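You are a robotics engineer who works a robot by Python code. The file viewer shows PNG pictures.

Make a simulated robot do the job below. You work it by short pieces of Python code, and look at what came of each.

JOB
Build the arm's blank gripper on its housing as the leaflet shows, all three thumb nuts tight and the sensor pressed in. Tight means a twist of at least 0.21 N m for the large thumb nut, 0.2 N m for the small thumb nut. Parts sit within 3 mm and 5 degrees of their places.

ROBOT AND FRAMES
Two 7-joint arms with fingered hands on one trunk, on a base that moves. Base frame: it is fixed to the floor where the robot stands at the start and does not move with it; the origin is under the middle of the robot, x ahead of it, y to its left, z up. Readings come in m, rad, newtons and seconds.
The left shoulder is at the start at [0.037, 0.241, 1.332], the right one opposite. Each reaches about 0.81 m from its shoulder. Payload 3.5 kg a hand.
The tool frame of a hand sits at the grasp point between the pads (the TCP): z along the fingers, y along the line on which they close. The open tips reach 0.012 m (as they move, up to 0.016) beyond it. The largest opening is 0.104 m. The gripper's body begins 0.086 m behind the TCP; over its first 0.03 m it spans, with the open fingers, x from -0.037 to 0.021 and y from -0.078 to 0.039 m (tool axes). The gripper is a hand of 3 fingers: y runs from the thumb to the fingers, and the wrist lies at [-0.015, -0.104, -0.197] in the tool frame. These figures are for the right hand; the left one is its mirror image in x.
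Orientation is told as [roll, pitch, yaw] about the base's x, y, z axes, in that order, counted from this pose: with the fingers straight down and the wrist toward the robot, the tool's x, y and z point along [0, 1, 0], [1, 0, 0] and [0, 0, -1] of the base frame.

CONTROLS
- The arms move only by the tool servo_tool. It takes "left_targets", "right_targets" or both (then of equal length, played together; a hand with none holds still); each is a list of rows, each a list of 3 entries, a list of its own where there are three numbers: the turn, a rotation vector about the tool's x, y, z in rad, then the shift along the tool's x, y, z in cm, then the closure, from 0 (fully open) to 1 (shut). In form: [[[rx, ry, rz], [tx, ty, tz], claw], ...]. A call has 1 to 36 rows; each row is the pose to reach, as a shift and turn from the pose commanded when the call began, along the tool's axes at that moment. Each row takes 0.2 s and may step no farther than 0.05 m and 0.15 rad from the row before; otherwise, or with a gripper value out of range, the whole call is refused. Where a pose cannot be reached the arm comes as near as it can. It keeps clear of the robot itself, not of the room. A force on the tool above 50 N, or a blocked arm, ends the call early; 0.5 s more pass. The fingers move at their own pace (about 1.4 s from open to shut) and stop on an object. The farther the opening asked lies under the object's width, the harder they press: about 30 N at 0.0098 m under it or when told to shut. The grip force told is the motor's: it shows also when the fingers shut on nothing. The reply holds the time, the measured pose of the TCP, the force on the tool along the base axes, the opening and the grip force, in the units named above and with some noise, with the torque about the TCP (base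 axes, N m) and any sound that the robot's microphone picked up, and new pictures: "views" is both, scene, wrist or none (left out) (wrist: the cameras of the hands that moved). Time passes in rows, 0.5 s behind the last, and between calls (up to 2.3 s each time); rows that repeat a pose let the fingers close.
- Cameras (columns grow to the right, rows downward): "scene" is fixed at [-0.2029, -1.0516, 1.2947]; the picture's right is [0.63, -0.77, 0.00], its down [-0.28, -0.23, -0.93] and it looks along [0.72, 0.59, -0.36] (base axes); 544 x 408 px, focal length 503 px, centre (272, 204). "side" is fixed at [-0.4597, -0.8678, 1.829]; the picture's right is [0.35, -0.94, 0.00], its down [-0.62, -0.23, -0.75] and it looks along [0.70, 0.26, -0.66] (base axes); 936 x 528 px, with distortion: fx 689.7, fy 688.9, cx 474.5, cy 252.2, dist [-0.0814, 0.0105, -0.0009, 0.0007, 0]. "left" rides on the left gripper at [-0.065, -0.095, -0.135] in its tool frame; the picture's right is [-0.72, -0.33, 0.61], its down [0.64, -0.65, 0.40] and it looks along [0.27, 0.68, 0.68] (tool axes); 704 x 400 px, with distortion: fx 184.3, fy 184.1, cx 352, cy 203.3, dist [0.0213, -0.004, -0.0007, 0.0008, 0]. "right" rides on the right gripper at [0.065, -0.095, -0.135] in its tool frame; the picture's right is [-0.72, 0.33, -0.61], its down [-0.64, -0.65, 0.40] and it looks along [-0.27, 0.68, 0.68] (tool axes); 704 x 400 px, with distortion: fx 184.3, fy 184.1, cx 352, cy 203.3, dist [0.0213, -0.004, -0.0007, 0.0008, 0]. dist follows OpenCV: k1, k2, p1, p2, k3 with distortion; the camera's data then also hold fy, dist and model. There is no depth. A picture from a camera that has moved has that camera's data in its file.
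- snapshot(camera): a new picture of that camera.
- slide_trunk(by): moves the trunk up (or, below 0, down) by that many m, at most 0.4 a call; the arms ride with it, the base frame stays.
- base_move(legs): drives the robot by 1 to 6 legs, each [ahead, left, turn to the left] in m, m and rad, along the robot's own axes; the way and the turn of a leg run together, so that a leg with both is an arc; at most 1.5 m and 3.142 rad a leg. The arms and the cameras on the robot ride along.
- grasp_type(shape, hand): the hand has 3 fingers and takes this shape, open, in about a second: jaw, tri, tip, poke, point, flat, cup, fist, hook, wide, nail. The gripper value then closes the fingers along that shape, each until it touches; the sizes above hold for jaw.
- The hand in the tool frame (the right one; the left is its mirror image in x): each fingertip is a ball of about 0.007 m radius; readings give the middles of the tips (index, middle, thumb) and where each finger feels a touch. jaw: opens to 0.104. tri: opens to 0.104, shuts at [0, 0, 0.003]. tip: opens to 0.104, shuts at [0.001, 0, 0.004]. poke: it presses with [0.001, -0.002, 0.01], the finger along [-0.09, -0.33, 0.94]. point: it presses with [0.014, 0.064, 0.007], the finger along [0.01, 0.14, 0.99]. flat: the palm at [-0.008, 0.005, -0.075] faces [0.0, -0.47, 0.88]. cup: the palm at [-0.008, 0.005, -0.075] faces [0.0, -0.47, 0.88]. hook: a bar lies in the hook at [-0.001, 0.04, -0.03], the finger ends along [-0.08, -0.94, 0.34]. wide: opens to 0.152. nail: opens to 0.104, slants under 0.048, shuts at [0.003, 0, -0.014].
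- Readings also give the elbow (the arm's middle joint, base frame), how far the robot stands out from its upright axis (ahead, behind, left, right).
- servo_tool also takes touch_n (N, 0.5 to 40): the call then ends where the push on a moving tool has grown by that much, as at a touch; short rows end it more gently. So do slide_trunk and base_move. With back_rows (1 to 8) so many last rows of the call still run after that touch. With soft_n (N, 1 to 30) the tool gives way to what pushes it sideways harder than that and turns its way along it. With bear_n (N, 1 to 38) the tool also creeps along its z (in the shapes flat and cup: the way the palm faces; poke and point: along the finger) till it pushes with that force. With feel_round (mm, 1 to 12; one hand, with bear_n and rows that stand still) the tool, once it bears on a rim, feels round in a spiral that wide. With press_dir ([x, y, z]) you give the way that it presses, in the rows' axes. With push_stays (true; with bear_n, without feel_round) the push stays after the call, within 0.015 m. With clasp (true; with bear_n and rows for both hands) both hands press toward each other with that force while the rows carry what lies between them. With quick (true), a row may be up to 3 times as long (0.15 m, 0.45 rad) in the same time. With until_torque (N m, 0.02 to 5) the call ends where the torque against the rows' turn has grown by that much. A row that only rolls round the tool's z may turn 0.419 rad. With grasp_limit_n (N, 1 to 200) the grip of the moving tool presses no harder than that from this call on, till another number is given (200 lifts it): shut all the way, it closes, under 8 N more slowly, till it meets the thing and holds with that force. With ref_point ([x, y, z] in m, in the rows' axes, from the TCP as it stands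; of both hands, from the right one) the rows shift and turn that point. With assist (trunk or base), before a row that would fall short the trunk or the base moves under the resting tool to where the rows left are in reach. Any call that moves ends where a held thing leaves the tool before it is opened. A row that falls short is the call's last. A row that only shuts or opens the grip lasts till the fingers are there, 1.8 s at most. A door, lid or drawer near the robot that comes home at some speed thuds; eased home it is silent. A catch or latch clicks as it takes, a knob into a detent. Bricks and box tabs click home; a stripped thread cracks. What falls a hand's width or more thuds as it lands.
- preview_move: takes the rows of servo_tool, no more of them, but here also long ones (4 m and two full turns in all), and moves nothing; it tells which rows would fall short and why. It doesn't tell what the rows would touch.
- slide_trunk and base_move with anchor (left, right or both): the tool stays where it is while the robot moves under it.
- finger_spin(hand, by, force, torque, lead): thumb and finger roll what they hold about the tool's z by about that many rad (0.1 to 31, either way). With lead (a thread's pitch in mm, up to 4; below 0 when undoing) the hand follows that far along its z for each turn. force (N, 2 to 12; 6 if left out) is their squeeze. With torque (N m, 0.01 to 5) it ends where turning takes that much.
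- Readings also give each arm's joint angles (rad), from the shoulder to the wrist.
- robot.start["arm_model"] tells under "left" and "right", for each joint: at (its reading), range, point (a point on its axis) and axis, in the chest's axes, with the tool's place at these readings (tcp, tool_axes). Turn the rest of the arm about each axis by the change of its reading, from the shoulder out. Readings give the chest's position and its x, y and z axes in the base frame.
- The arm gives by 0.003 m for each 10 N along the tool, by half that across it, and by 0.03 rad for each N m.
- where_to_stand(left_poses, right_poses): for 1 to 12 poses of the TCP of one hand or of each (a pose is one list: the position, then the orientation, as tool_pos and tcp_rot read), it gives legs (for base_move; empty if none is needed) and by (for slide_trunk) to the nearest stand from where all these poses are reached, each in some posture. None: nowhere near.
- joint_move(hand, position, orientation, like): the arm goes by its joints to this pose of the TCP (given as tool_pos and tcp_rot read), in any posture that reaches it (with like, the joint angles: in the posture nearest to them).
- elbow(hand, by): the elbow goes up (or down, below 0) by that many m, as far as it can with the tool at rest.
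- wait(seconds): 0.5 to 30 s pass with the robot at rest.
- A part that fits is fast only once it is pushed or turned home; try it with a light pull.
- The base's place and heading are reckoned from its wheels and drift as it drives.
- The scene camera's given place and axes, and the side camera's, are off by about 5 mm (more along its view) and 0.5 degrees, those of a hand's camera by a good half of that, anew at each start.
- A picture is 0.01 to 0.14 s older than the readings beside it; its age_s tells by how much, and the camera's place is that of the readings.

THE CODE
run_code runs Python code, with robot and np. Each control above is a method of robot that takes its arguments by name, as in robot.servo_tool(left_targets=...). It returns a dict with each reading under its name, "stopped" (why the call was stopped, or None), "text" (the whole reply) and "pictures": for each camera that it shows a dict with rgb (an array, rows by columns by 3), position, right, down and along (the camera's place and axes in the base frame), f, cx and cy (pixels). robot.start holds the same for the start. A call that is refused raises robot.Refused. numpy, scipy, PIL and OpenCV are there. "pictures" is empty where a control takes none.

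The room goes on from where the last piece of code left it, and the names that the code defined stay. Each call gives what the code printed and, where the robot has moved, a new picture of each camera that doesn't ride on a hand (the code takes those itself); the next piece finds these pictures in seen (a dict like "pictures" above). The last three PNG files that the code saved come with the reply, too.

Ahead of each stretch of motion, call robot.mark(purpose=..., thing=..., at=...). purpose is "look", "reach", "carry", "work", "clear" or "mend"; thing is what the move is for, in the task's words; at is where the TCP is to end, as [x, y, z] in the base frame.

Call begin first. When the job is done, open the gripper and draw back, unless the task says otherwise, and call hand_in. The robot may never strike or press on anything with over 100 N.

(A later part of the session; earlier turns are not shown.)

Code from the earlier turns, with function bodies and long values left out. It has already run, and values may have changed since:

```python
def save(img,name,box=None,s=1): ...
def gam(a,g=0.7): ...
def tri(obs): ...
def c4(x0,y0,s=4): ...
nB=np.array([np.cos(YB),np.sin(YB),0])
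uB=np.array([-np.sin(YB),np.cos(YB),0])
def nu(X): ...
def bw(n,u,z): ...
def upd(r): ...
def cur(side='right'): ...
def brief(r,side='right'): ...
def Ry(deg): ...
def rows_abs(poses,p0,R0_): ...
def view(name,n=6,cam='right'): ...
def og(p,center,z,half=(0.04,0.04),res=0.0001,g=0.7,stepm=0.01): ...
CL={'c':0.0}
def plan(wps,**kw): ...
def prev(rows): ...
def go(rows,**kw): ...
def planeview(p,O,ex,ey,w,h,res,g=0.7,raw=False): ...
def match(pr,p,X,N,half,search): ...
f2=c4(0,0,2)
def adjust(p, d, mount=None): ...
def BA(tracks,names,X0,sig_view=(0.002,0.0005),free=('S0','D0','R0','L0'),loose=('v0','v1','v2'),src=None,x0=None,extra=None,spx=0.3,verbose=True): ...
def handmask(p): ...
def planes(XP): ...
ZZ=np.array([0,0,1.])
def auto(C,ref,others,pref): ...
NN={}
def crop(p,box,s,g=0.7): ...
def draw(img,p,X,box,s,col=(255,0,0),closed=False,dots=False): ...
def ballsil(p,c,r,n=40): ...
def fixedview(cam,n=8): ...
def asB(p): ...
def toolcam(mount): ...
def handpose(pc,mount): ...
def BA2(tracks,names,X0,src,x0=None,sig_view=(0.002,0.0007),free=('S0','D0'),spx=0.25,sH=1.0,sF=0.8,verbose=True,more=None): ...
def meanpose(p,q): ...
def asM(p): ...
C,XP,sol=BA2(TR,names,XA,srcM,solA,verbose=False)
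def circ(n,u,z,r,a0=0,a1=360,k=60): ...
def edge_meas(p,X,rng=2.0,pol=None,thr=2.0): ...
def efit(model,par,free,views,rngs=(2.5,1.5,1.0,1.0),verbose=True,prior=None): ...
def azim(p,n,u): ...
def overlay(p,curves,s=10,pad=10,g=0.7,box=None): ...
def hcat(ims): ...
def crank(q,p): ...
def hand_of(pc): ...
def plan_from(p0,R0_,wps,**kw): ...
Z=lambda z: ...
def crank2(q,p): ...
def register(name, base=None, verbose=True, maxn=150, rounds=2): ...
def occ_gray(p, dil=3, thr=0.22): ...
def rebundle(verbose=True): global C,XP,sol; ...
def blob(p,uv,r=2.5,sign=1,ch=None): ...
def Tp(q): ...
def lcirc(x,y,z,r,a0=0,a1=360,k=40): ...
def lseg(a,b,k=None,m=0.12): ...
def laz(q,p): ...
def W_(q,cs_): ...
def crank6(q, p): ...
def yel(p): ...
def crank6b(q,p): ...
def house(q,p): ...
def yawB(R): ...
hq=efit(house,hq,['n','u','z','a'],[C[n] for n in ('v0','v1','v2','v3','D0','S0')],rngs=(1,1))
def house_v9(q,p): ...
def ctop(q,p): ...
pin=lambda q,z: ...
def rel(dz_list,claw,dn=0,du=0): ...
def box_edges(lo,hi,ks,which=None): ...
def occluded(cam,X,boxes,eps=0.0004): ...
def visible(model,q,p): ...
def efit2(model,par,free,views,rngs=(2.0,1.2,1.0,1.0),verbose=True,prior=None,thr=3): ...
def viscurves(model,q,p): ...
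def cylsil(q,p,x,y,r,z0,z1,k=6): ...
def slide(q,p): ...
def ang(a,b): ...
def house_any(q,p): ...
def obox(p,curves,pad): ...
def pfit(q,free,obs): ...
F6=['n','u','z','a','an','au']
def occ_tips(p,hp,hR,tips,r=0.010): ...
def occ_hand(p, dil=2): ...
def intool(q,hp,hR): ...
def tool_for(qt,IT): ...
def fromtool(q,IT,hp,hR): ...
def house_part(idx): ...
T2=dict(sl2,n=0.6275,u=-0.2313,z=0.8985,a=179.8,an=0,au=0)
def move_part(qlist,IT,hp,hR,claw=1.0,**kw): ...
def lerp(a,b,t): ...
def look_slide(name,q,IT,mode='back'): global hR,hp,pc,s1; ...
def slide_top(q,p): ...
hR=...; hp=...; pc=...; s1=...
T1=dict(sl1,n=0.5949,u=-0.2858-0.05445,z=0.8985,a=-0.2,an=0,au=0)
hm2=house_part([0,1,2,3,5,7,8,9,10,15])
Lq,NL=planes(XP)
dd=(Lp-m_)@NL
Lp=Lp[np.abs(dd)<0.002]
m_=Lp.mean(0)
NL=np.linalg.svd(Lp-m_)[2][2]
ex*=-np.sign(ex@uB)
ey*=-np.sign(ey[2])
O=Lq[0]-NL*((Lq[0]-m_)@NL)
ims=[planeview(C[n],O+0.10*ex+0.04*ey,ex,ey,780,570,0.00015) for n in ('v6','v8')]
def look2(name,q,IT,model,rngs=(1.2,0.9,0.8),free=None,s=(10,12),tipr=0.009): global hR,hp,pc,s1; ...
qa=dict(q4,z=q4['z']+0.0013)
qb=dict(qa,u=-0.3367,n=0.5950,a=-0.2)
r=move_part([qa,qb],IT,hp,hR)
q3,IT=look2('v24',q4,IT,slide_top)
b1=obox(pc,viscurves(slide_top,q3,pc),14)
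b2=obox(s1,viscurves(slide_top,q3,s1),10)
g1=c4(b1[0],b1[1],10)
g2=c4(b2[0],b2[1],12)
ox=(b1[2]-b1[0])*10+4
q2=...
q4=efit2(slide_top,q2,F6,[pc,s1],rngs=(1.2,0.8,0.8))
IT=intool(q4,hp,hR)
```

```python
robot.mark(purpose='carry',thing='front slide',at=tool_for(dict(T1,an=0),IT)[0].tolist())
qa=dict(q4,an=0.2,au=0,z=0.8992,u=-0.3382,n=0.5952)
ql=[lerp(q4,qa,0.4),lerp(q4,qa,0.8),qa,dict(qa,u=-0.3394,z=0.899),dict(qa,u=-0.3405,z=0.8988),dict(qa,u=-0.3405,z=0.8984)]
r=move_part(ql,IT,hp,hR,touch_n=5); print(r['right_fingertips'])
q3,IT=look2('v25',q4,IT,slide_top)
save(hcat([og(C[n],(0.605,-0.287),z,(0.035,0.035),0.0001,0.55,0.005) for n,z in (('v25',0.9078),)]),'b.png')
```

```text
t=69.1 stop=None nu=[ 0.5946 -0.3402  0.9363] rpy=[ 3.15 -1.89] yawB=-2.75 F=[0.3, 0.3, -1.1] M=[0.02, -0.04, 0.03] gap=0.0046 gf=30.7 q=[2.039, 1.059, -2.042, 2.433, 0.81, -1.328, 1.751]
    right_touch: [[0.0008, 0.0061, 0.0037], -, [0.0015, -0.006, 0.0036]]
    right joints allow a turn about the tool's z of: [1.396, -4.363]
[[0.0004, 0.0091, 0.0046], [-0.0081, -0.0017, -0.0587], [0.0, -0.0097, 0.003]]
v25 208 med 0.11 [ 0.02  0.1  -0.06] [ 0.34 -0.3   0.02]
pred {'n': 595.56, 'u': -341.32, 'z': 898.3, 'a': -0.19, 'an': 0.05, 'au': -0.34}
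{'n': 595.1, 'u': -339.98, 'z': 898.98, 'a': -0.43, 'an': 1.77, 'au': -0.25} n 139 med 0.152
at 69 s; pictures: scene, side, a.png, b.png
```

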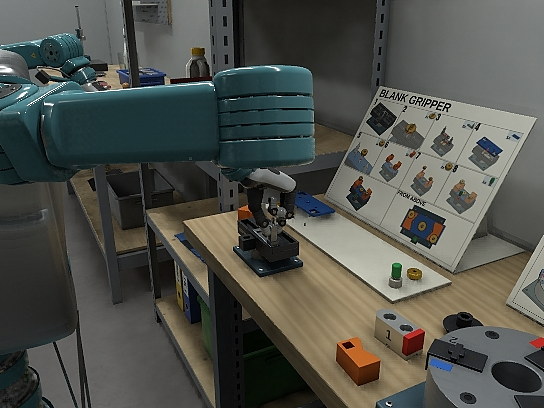

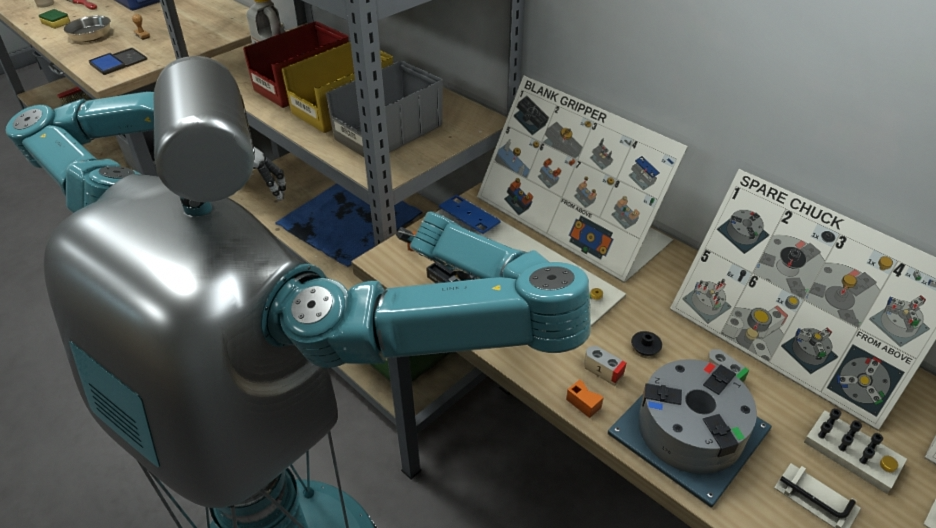

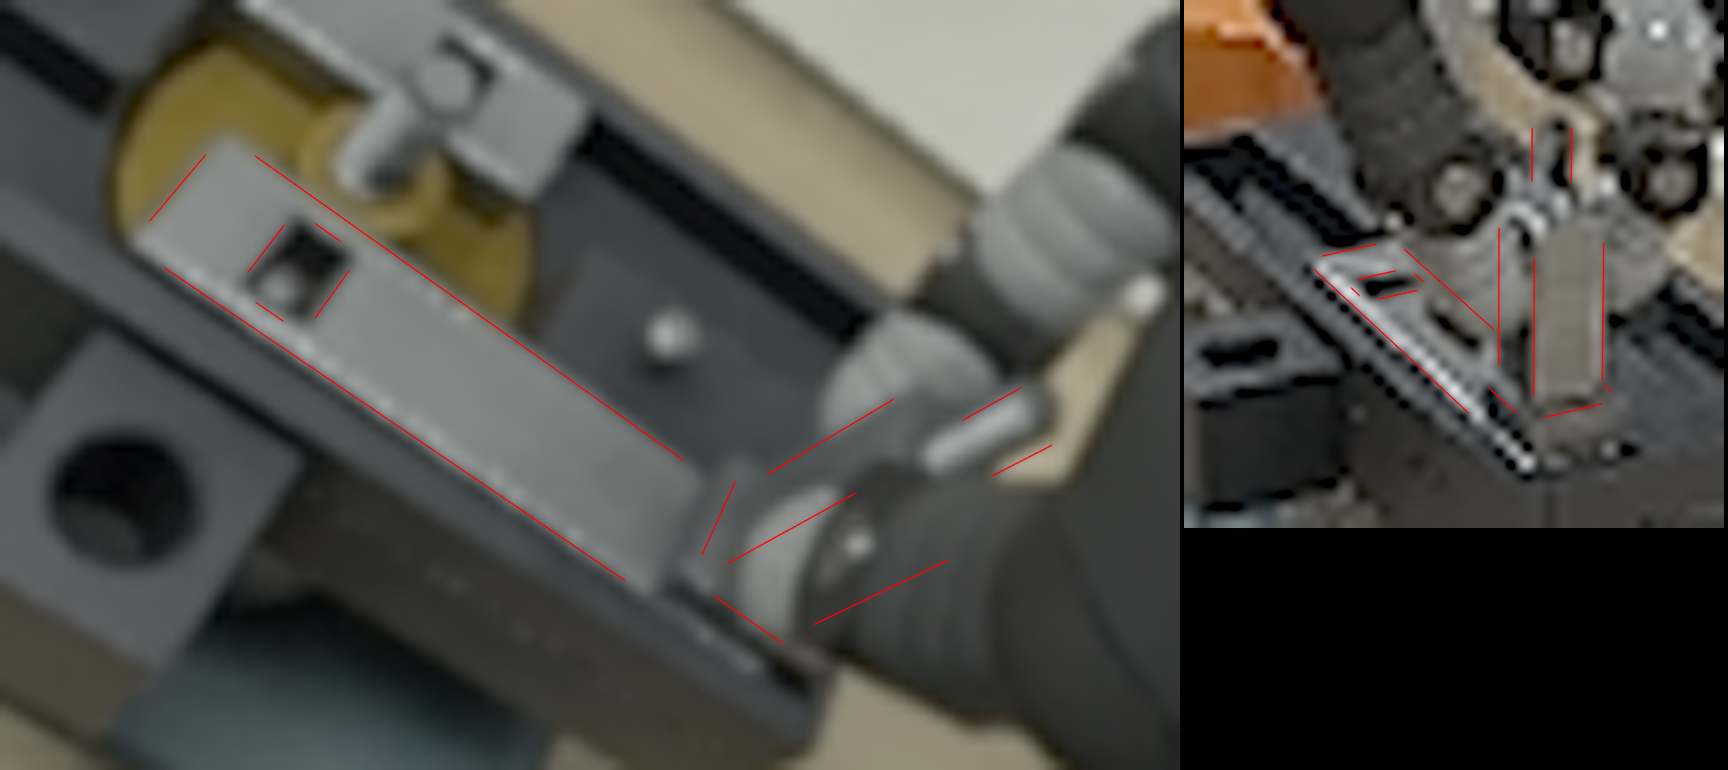

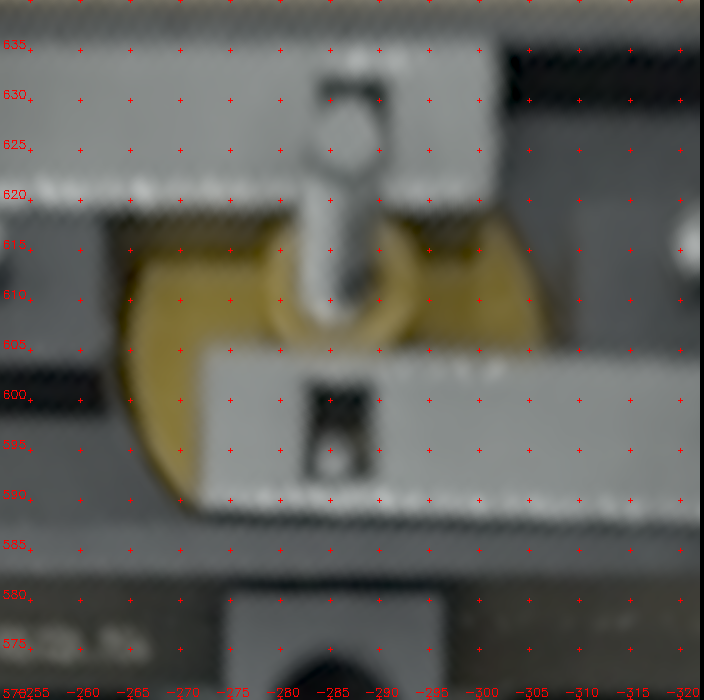

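```python
p0,R0_=cur()
robot.mark(purpose='clear',thing='front slide',at=(p0+Z(0.045)).tolist())
r=go(rel([0.0],0.8)+rel([0.002,0.014,0.03,0.045],0.8)); print(r['right_fingertips'])
v=view('v26',10); p26=register('v26'); occ_hand(p26,1); s1=fixedview('scene',10)
S1=efit2(slide_top,dict(T1,an=0,u=-0.340),F6,[p26,s1],rngs=(1.2,1,0.8))
S2=efit2(slide_top,dict(T2,u=-0.2328),F6,[p26,s1],rngs=(1.2,1,0.8))
save(hcat([overlay(p26,viscurves(slide_top,S1,p26)+viscurves(slide_top,S2,p26),7,14,0.6),overlay(s1,viscurves(slide_top,S1,s1)+viscurves(slide_top,S2,s1),10,10,0.6)]),'a.png')
def cover(q,p):
    Wd,L,th=q['W'],q['L'],q['th']; B=((-Wd,-L,-th),(Wd,L,0))
    cs_=[lseg((s*Wd,-L,z),(s*Wd,L,z),30,0.04) for s in (1,-1) for z in (0,-th)]+[lseg((-Wd,s*L,z),(Wd,s*L,z),14,0.08) for s in (1,-1) for z in (0,-th)]
    for s in (1,-1):
        x,y,a,b=s*q['wx'],s*q['wy'],q['wa'],q['wb']
        cs_+=[lseg((x+t*a,y-b,0),(x+t*a,y+b,0),7,.15) for t in (1,-1)]+[lseg((x-a,y+t*b,0),(x+a,y+t*b,0),6,.15) for t in (1,-1)]
        cs_.append(lcirc(0,s*q['dy'],0,q['dr'],k=12))
    cs_.append(lcirc(0,0,0,q['cr'],k=14))
    return cs_,[B]
cv_=dict(n=0.7998,u=-0.1237,z=0.8757,a=0,W=0.0285,L=0.07,th=0.005,wx=0.0163,wy=0.0545,wa=0.0085,wb=0.011,dy=0.035,dr=0.003,cr=0.004)
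vc=[C[n] for n in ('v4b','v5','v6','v8','v9','v16','v3','D0')]
cv_=efit2(cover,cv_,list(cv_),vc,rngs=(2.5,1.5,1,1))
save(hcat([overlay(C['v6'],viscurves(cover,cv_,C['v6']),4,10,0.6),overlay(C['v16'],viscurves(cover,cv_,C['v16']),6,10,0.6)]),'b.png')
for nm,obs in {'postFR low':[('v16',f2(203,293)),('v3',f2(388,236))],'beam top at post':[('v16',f2(292,9)),('v3',f2(463,113))],'beam bottom at post':[('v16',f2(293,113)),('v3',f2(455,164))],'beam top back':[('v16',f2(657,33)),('v3',f2(745,179))]}.items():
    X,e=tri([(C[n],uv) for n,uv in obs]); print(nm,nu(X),e)
```

```text
t=71.3 stop=None nu=[ 0.5961 -0.3397  0.9805] rpy=[ 3.21 -1.89] yawB=-2.87 F=[0.1, -0.1, 0.2] M=[-0.03, 0.0, -0.02] gap=0.0229 gf=0.1 q=[2.135, 1.077, -1.953, 2.438, 0.983, -1.377, 1.672]
    right joints allow a turn about the tool's z of: [1.571, -4.363]
[[0.0, 0.0165, 0.0031], [-0.008, -0.0039, -0.0479], [-0.0004, -0.0194, 0.0035]]
v26 307 med 0.09 [0.04 0.08 0.02] [-0.57  1.03  0.57]
{'n': 594.95, 'u': -340.05, 'z': 898.67, 'a': -0.87, 'an': -0.19, 'au': -0.18} n 193 med 0.146
{'n': 627.08, 'u': -233.32, 'z': 899.31, 'a': 180.52, 'an': 0.77, 'au': -0.15} n 195 med 0.184
{'n': 800.67, 'u': -123.06, 'z': 873.78, 'a': -0.3, 'W': 29.0, 'L': 69.95, 'th': 0.14, 'wx': 16.2, 'wy': 54.05, 'wa': 8.3, 'wb': 12.18, 'dy': 34.96, 'dr': 3.19, 'cr': 4.4} n 1556 med 0.115
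postFR low [ 0.6247 -0.0279  0.8397] [array([ 3.3, -2.7]), array([-2.2,  0.7])]
beam top at post [ 0.6729 -0.0172  0.9514] [array([0. , 0.3]), array([ 0. , -0.1])]
beam bottom at post [ 0.674  -0.0163  0.909 ] [array([-0.1,  0.9]), array([ 0.2, -0.4])]
beam top back [ 1.0695 -0.0082  0.9436] [array([ 0.2, -0.9]), array([-0.2,  0.5])]
at 71 s; pictures: scene, side, a.png, b.png
```

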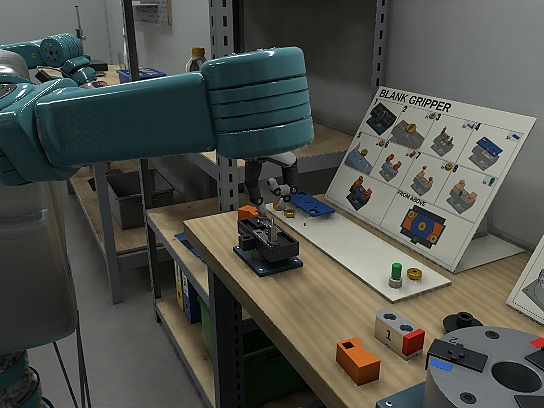

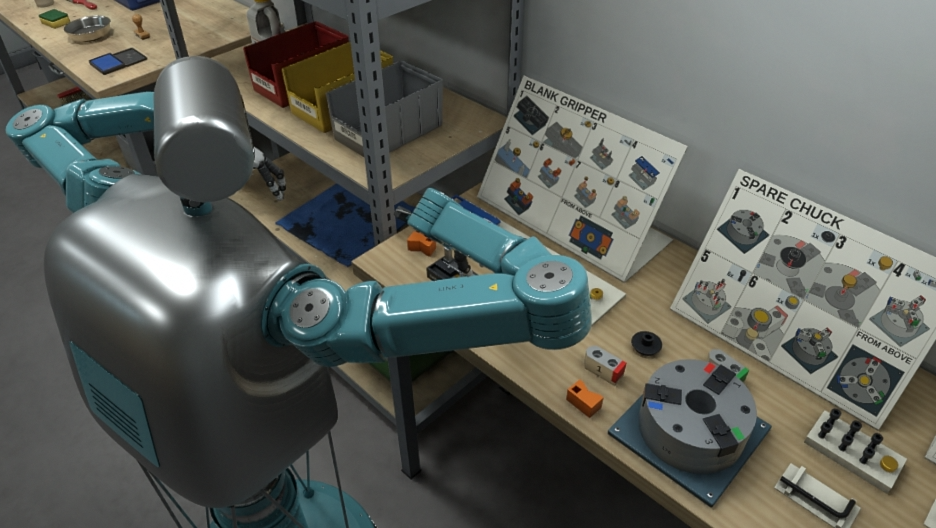

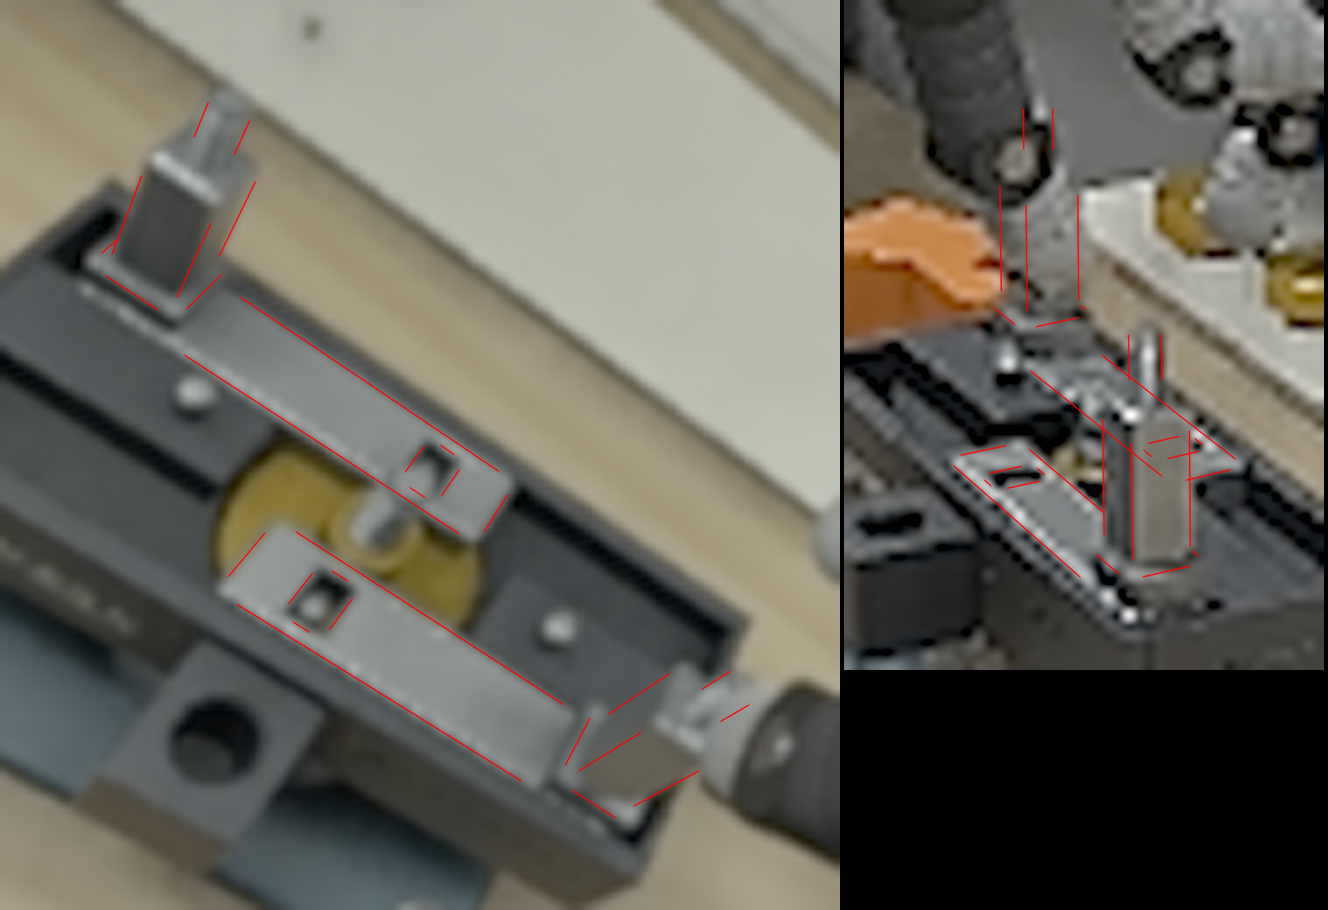

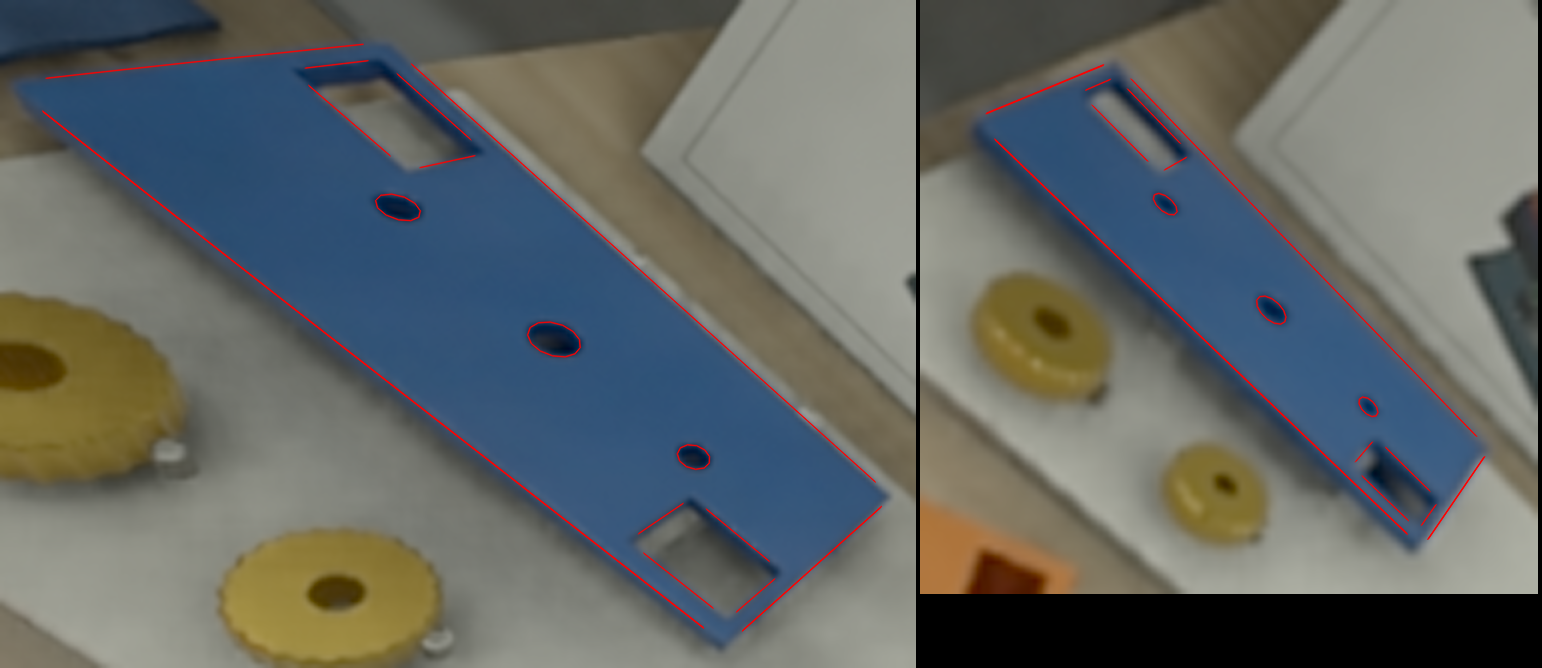

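```python
def cover(q,p):
    Wd,L,th=q['W'],q['L'],q['th']; B=((-Wd,-L,-th),(Wd,L,0)); o,R=Tp(q); c=R.T@(p['position']-o)
    cs_=[lseg((s*Wd,-L,-th if s*c[0]>0.033 else 0),(s*Wd,L,-th if s*c[0]>0.033 else 0),30,0.04) for s in (1,-1)]+[lseg((-Wd,s*L,-th if s*c[1]>0.075 else 0),(Wd,s*L,-th if s*c[1]>0.075 else 0),14,0.08) for s in (1,-1)]
    for s in (1,-1):
        x,y,a,b=s*q['wx'],s*q['wy'],q['wa'],q['wb']
        zx=[-th if t*(c[0]-x)<-0.012 else 0 for t in (1,-1)]; zy=[-th if t*(c[1]-y)<-0.016 else 0 for t in (1,-1)]
        cs_+=[lseg((x+t*a,y-b,z),(x+t*a,y+b,z),7,.2) for t,z in zip((1,-1),zx)]+[lseg((x-a,y+t*b,z),(x+a,y+t*b,z),6,.25) for t,z in zip((1,-1),zy)]
        cs_.append(lcirc(0,s*q['dy'],0,q['dr'],k=12))
    cs_.append(lcirc(0,0,0,q['cr'],k=14))
    return cs_,[]
cv_.update(th=0.005,z=0.875)
cv_=efit2(cover,cv_,list(cv_),vc,rngs=(1.5,1,1))
save(np.vstack([og(C[n],(0.785,-0.125),0.866,(0.065,0.1),0.00022,0.55) for n in ('v6','v9')]),'a.png')
save(hcat([crop(C['v9'],(0,60,220,215),4,0.5),crop(C['S0'],(265,185,345,230),9,0.5)]),'b.png')
```

```text
{'n': 800.58, 'u': -123.14, 'z': 874.06, 'a': -0.33, 'W': 28.82, 'L': 69.76, 'th': 5.25, 'wx': 16.14, 'wy': 53.96, 'wa': 8.41, 'wb': 12.2, 'dy': 34.9, 'dr': 3.18, 'cr': 4.4} n 1214 med 0.116
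at 71 s; pictures: a.png, b.png
```

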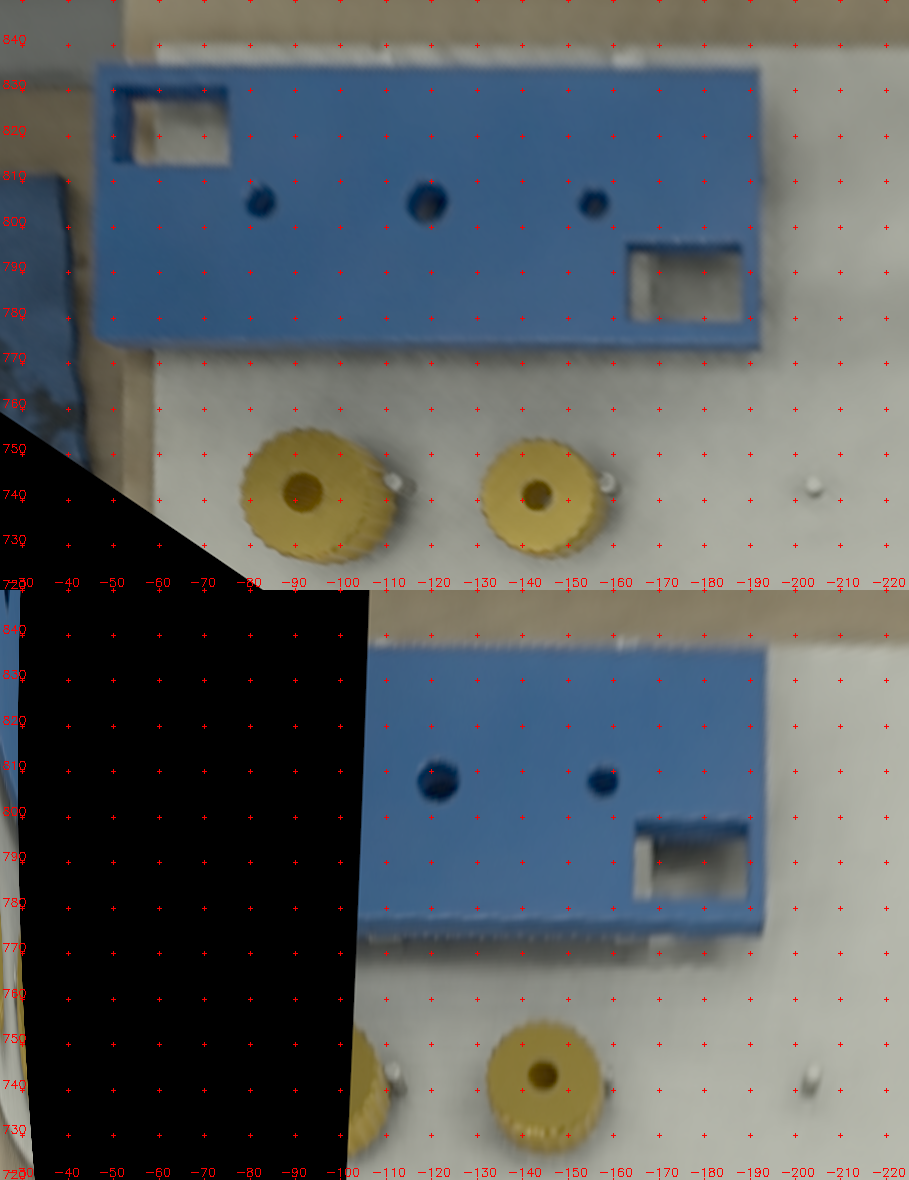

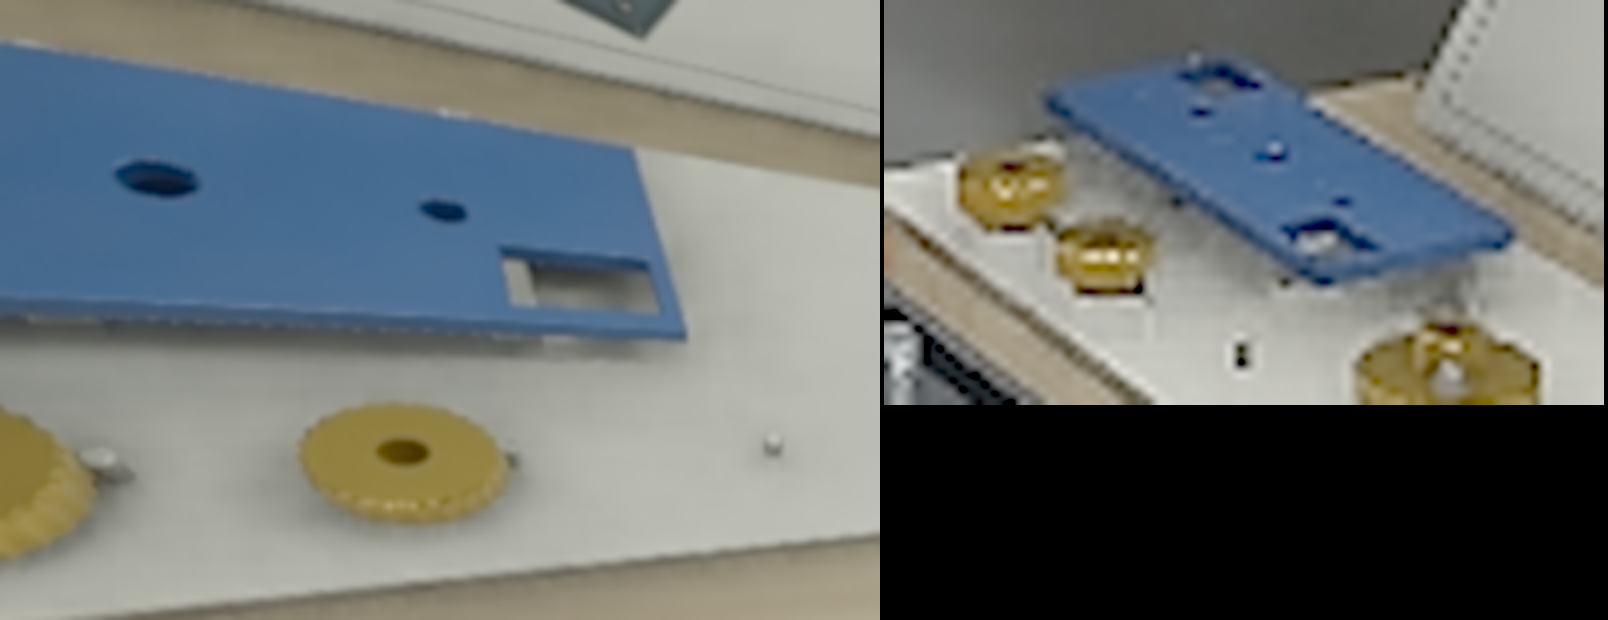

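```python
tgt=bw(0.8006,-0.1297,0.908); Rg=Ry(-0.3)
robot.mark(purpose='reach',thing='cover plate',at=tgt.tolist())
r=upd(robot.grasp_type(shape='jaw',hand='right')); CL['c']=0.0; brief(r)
rows=plan([(bw(0.715,-0.235,0.982),Rg,0.25),(bw(0.795,-0.14,0.935),Rg,0.33),(tgt,Rg,0.33)],step=0.035)
t=prev(rows)
if 'every row' in t['text']:
    r=go(rows); print(r['right_fingertips'],nu(np.array(r['right_elbow'])))
    v=view('v27',10); pc=register('v27'); hp,hR=hand_of(pc); print(nu(hp),yawB(hR))
    save(gam(v['rgb']),'a.png',s=2); save(overlay(pc,viscurves(cover,cv_,pc),7,20,0.6),'b.png')
```

```text
t=72.2 stop=None nu=[ 0.5962 -0.3399  0.9804] rpy=[ 3.09 -1.72] yawB=-2.87 F=[-0.6, 0.4, -0.4] M=[0.03, 0.0, 0.01] gap=0.0949 gf=0.0 q=[2.135, 1.075, -1.953, 2.438, 0.984, -1.377, 1.672]
11 ['every row is in reach']
t=75.1 stop=None nu=[ 0.7982 -0.1291  0.9099] rpy=[0.   0.17] yawB=-0.35 F=[-0.3, -0.7, -0.3] M=[0.03, 0.01, 0.01] gap=0.0714 gf=0.0 q=[1.792, 0.108, -1.899, 1.026, 1.157, -1.068, 1.288]
    right joints allow a turn about the tool's z of: [0.524, -1.222]
[[0.0064, 0.042, 0.0043], [-0.0114, 0.0423, 0.0035], [0.0006, -0.0422, 0.0022]] [ 0.5361 -0.3642  1.1685]
v27 144 med 0.12 [-0.06  0.05 -0.08] [-0.19 -0.25 -0.36]
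[ 0.798  -0.1294  0.9089] -0.44817018628215577
at 75 s; pictures: scene, side, a.png, b.png
```

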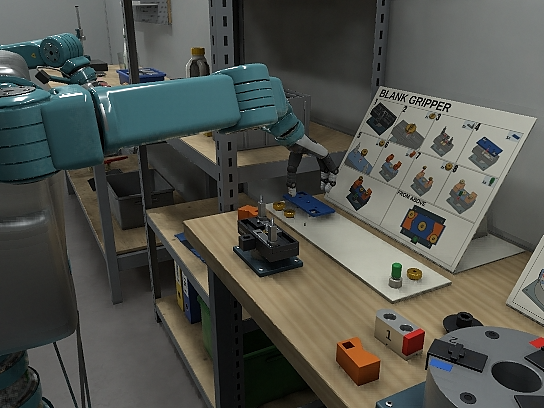

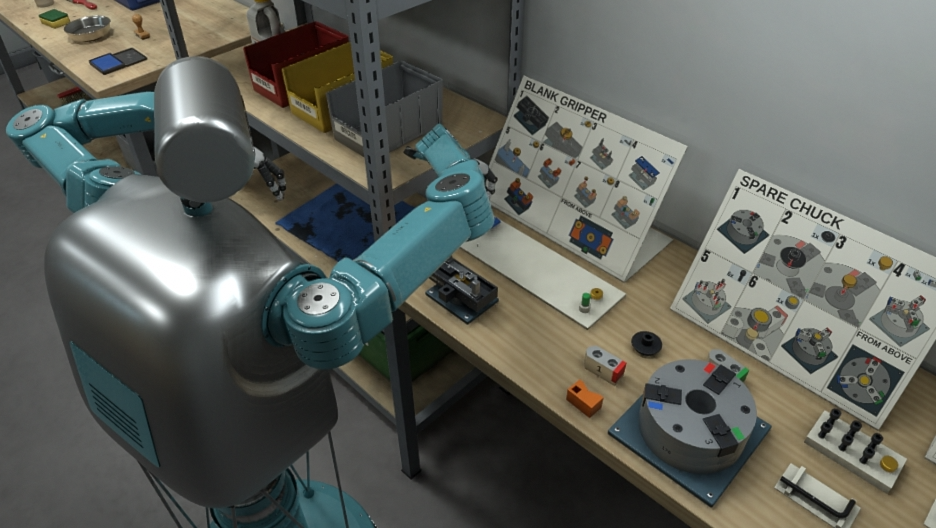

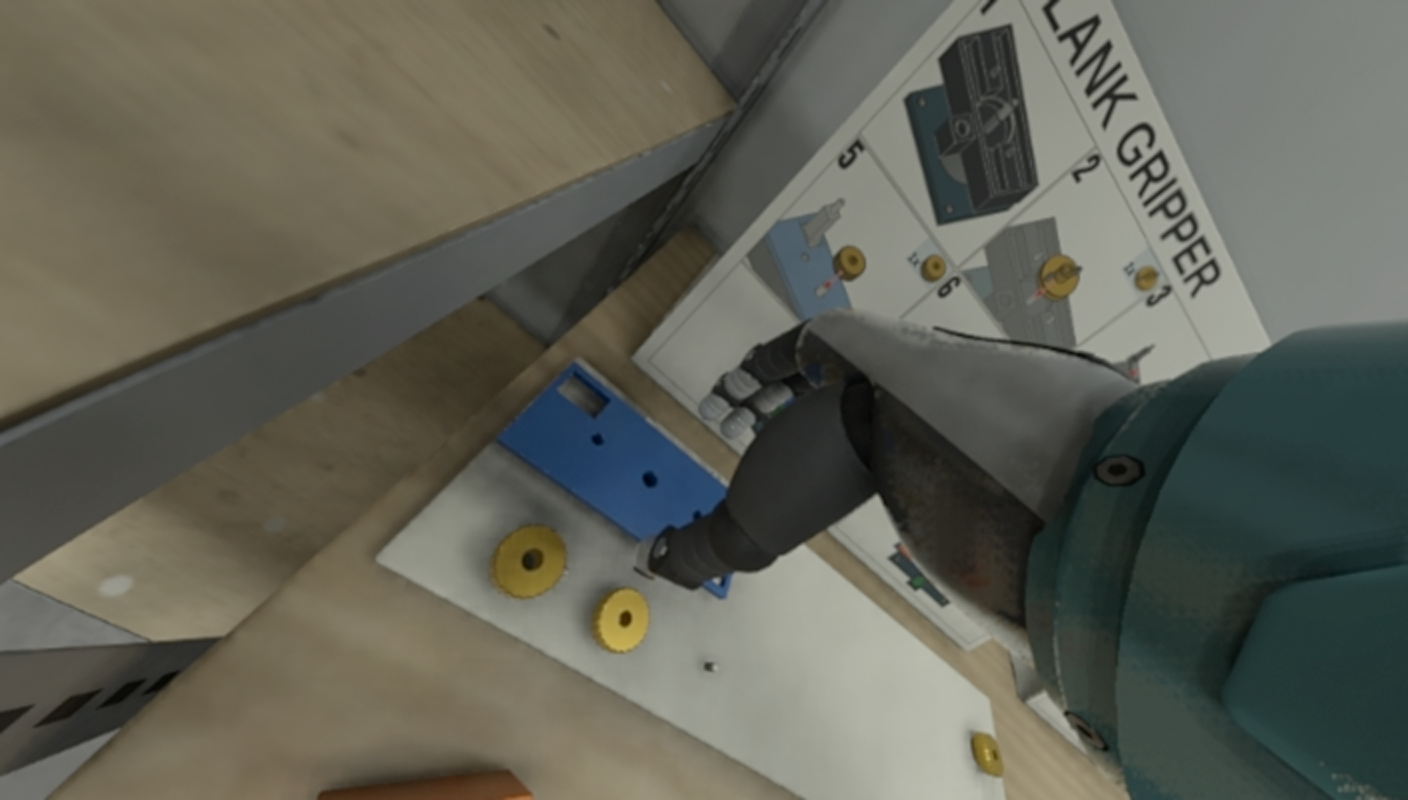

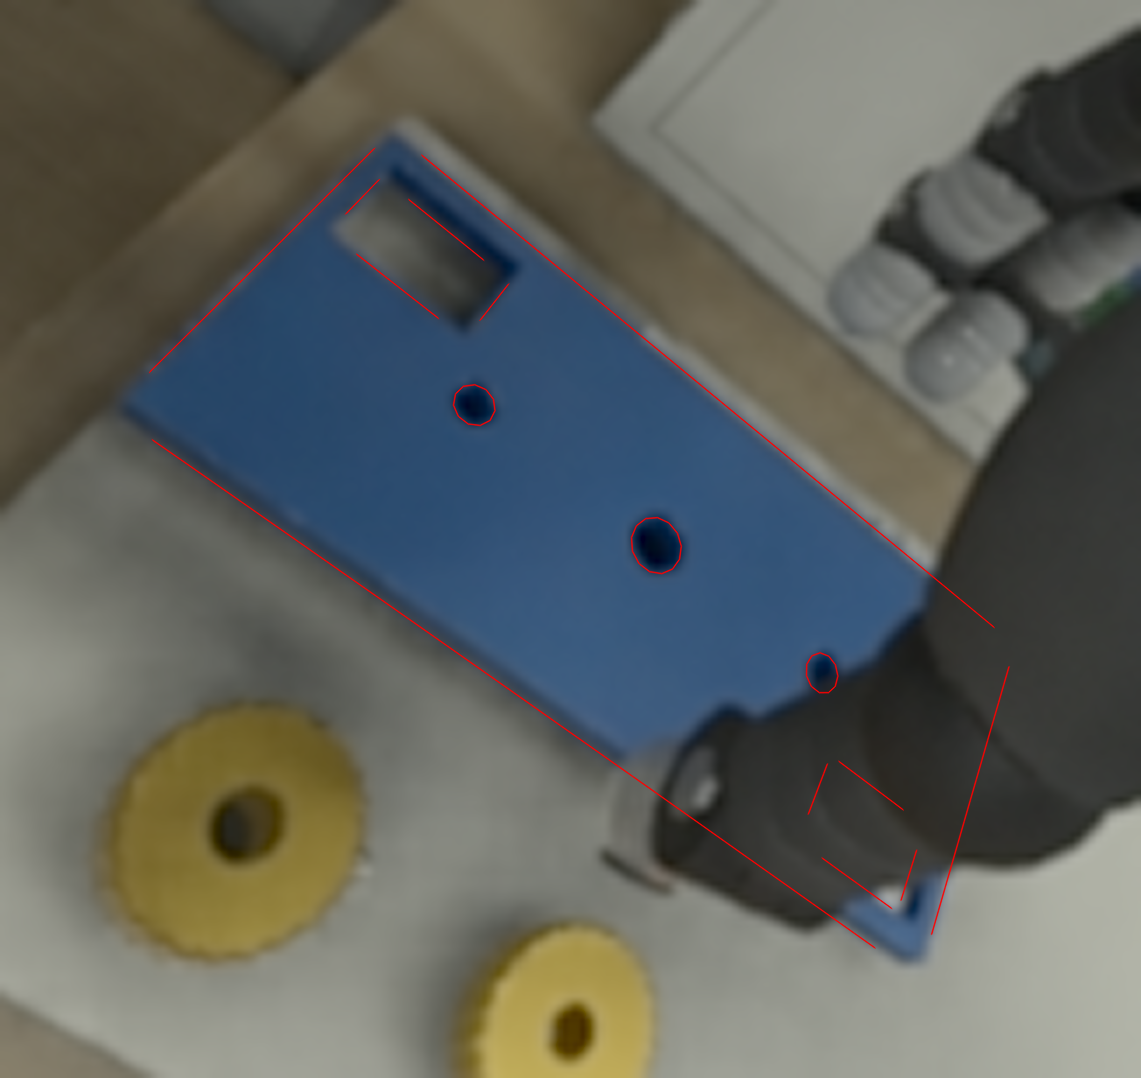

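```python
occ_hand(pc,3)
cq=efit2(cover,cv_,['n','u','a'],[pc],rngs=(1.2,1))
Rg=Ry(-0.35); g=bw(cq['n'],cq['u']-0.0066,0)
poses=[(g+Z(z),Rg,0.33) for z in (0.901,0.891,0.882,0.8765,0.8752,0.8752)]+[(g+Z(0.8752),Rg,1.0)]
robot.mark(purpose='reach',thing='cover plate',at=(g+Z(0.8752)).tolist())
r=go(rows_abs(poses,hp,hR),grasp_limit_n=18); print(r['right_fingertips'])
v=view('v28',8); pc=register('v28'); hp,hR=hand_of(pc); print(nu(hp),yawB(hR)); s1=fixedview('scene',8)
save(hcat([overlay(pc,viscurves(cover,cq,pc),6,14,0.6),overlay(s1,viscurves(cover,cq,s1),11,14,0.6)]),'a.png')
```

```text
{'n': 800.76, 'u': -123.05, 'a': -0.34} n 111 med 0.152
t=77.7 stop=None nu=[ 0.8019 -0.1293  0.8745] rpy=[ 0.23 -0.4 ] yawB=-0.29 F=[-0.1, -0.3, 0.0] M=[0.03, 0.02, 0.01] gap=0.0524 gf=17.6 q=[1.723, 0.093, -1.913, 0.984, 1.096, -1.014, 1.316]
    right_touch: [[0.0061, 0.0271, 0.0035], [-0.0111, 0.0275, 0.0035], [-0.0003, -0.0304, 0.0035]]
    right joints allow a turn about the tool's z of: [0.524, -1.222]
[[0.0066, 0.0323, 0.0042], [-0.0107, 0.0325, 0.0043], [0.0, -0.0356, 0.0026]]
v28 134 med 0.12 [-0.03  0.   -0.13] [ 0.2  -0.56 -0.55]
[ 0.8014 -0.1298  0.8744] -0.4339778580133979
at 78 s; pictures: scene, side, a.png
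```

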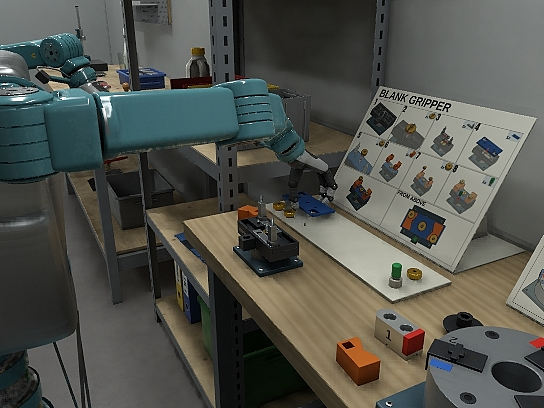

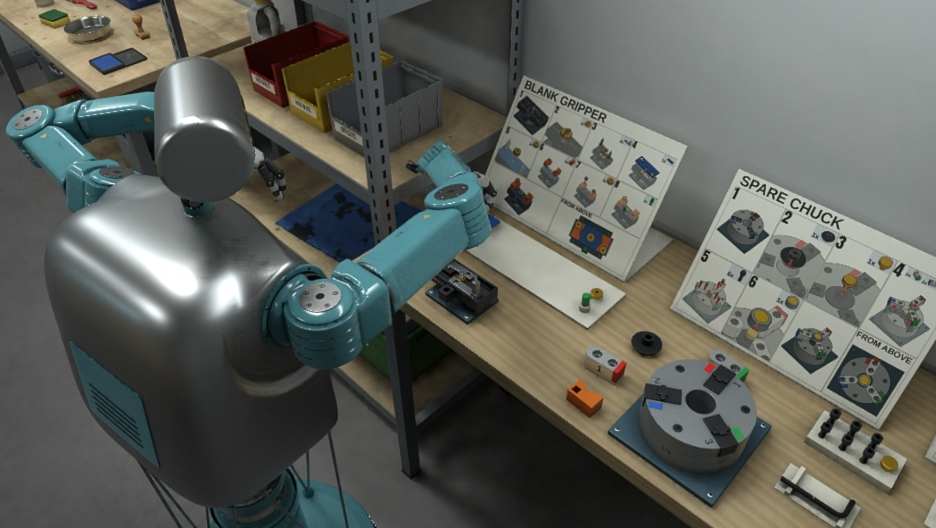

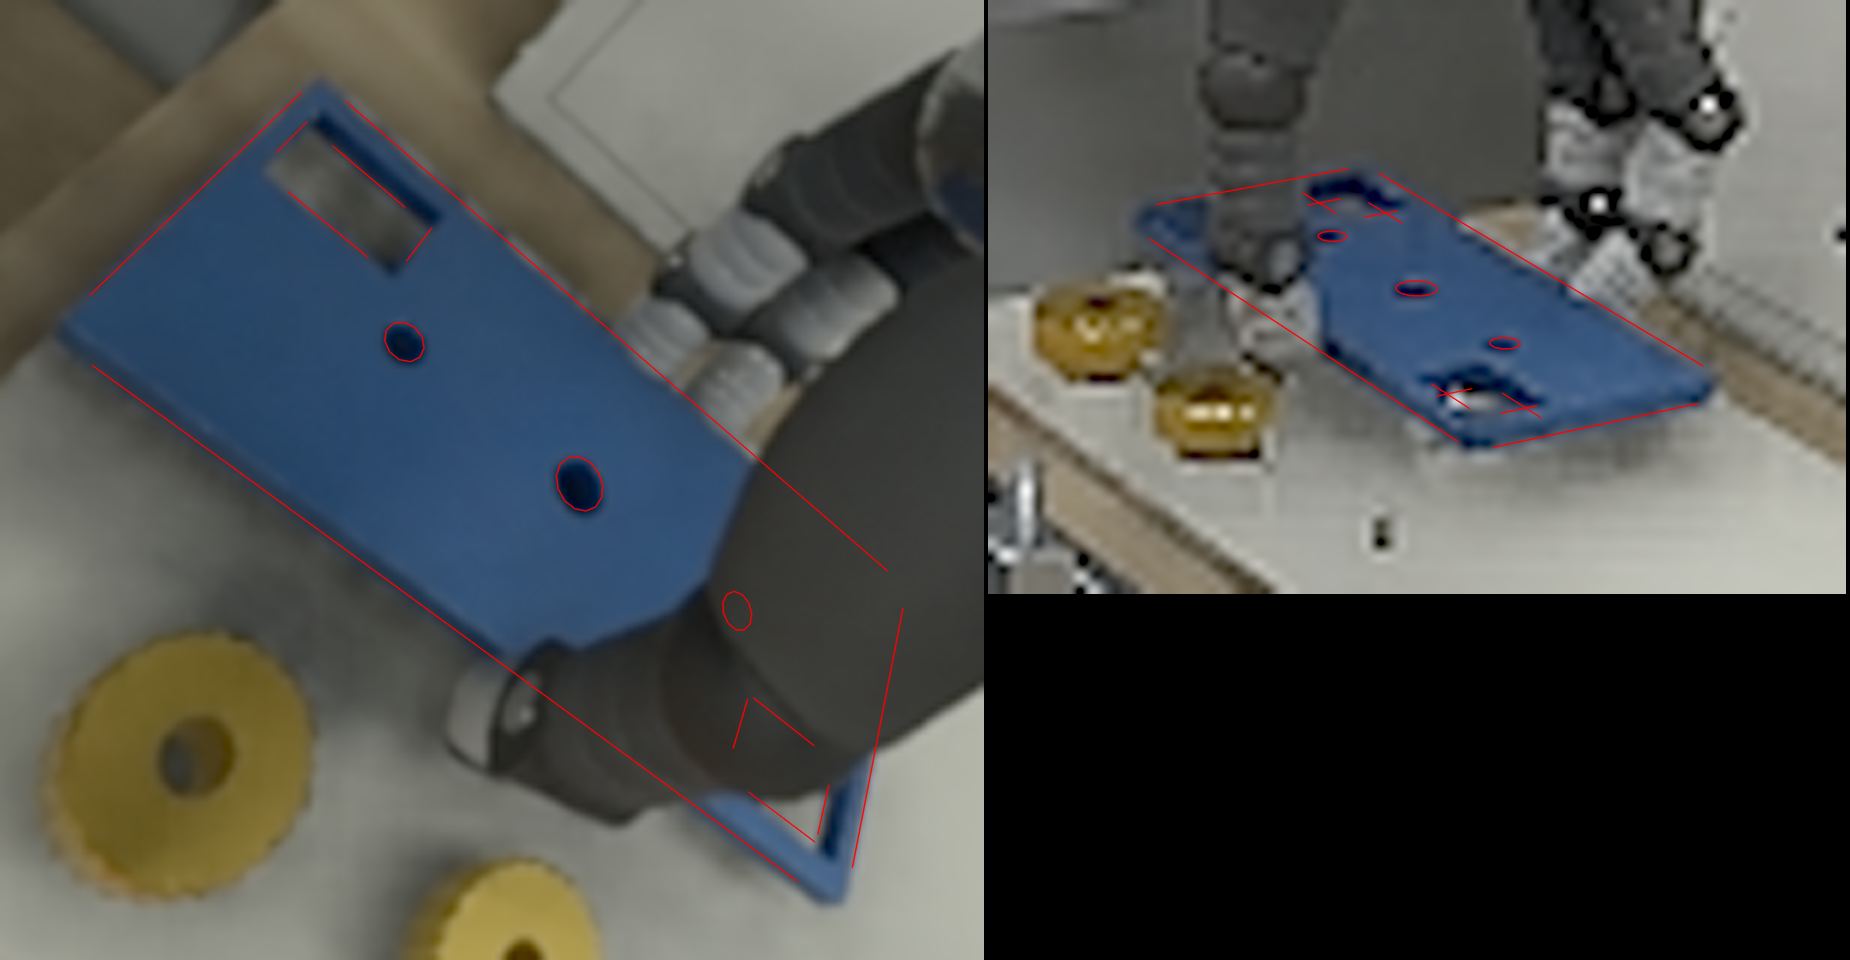

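```python
occ_hand(pc,3); cq=efit2(cover,dict(cq,an=0,au=0),['n','u','a'],[pc],rngs=(1.2,1)); IT=intool(cq,hp,hR); print(IT)
TC=dict(cq,n=0.6112,u=-0.2857,z=0.9137,a=-0.2,an=0,au=0)
pt,Rt=tool_for(dict(TC,z=0.971),IT)
rows=plan_from(hp,hR,[(hp+Z(0.035),hR,1),(hp+Z(0.09)-0.04*nB-0.04*uB,Rt,1),(pt+Z(0.012)+0.04*nB+0.03*uB,Rt,1),(pt,Rt,1)],step=0.024,blend=0.015)
t=prev(rows)
if 'every row' in t['text']:
    robot.mark(purpose='carry',thing='cover plate',at=pt.tolist())
    r=go(rows); print(r['right_fingertips'],nu(np.array(r['right_elbow'])))
    q3,IT=look2('v29',cq,IT,cover,rngs=(2,1.2,0.8),s=(6,10))
```

```text
{'n': 800.09, 'u': -123.14, 'a': -0.75} n 114 med 0.167
(array([ 0.0067, -0.0014,  0.0003]), array([[-0.0055,  1.    ,  0.0029],
       [ 1.    ,  0.0055,  0.007 ],
       [ 0.007 ,  0.0029, -1.    ]]))
14 ['every row is in reach']
t=81.0 stop=None nu=[ 0.6131 -0.2925  0.9704] rpy=[ 0.06 -0.11] yawB=0.28 F=[0.8, 1.3, -0.8] M=[-0.01, -0.03, 0.02] gap=0.0503 gf=17.8 q=[2.131, 0.838, -1.984, 2.286, 1.033, -1.347, 1.698]
    right_touch: [[0.0059, 0.0272, 0.004], [-0.011, 0.0267, 0.0041], [0.0009, -0.0309, 0.0023]]
    right joints allow a turn about the tool's z of: [1.571, -4.189]
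[[0.0056, 0.0313, 0.0041], [-0.0115, 0.0307, 0.0038], [0.0, -0.0356, 0.0026]] [ 0.4722 -0.5779  1.2351]
v29 287 med 0.08 [ 0.06 -0.01 -0.1 ] [ 0.3  -0.43  0.48]
pred {'n': 612.17, 'u': -285.67, 'z': 971.3, 'a': -0.18, 'an': -0.13, 'au': 0.26}
{'n': 611.79, 'u': -285.45, 'z': 971.33, 'a': 0.0, 'an': -1.04, 'au': 0.14} n 257 med 0.16
at 81 s; pictures: scene, side, a.png
```

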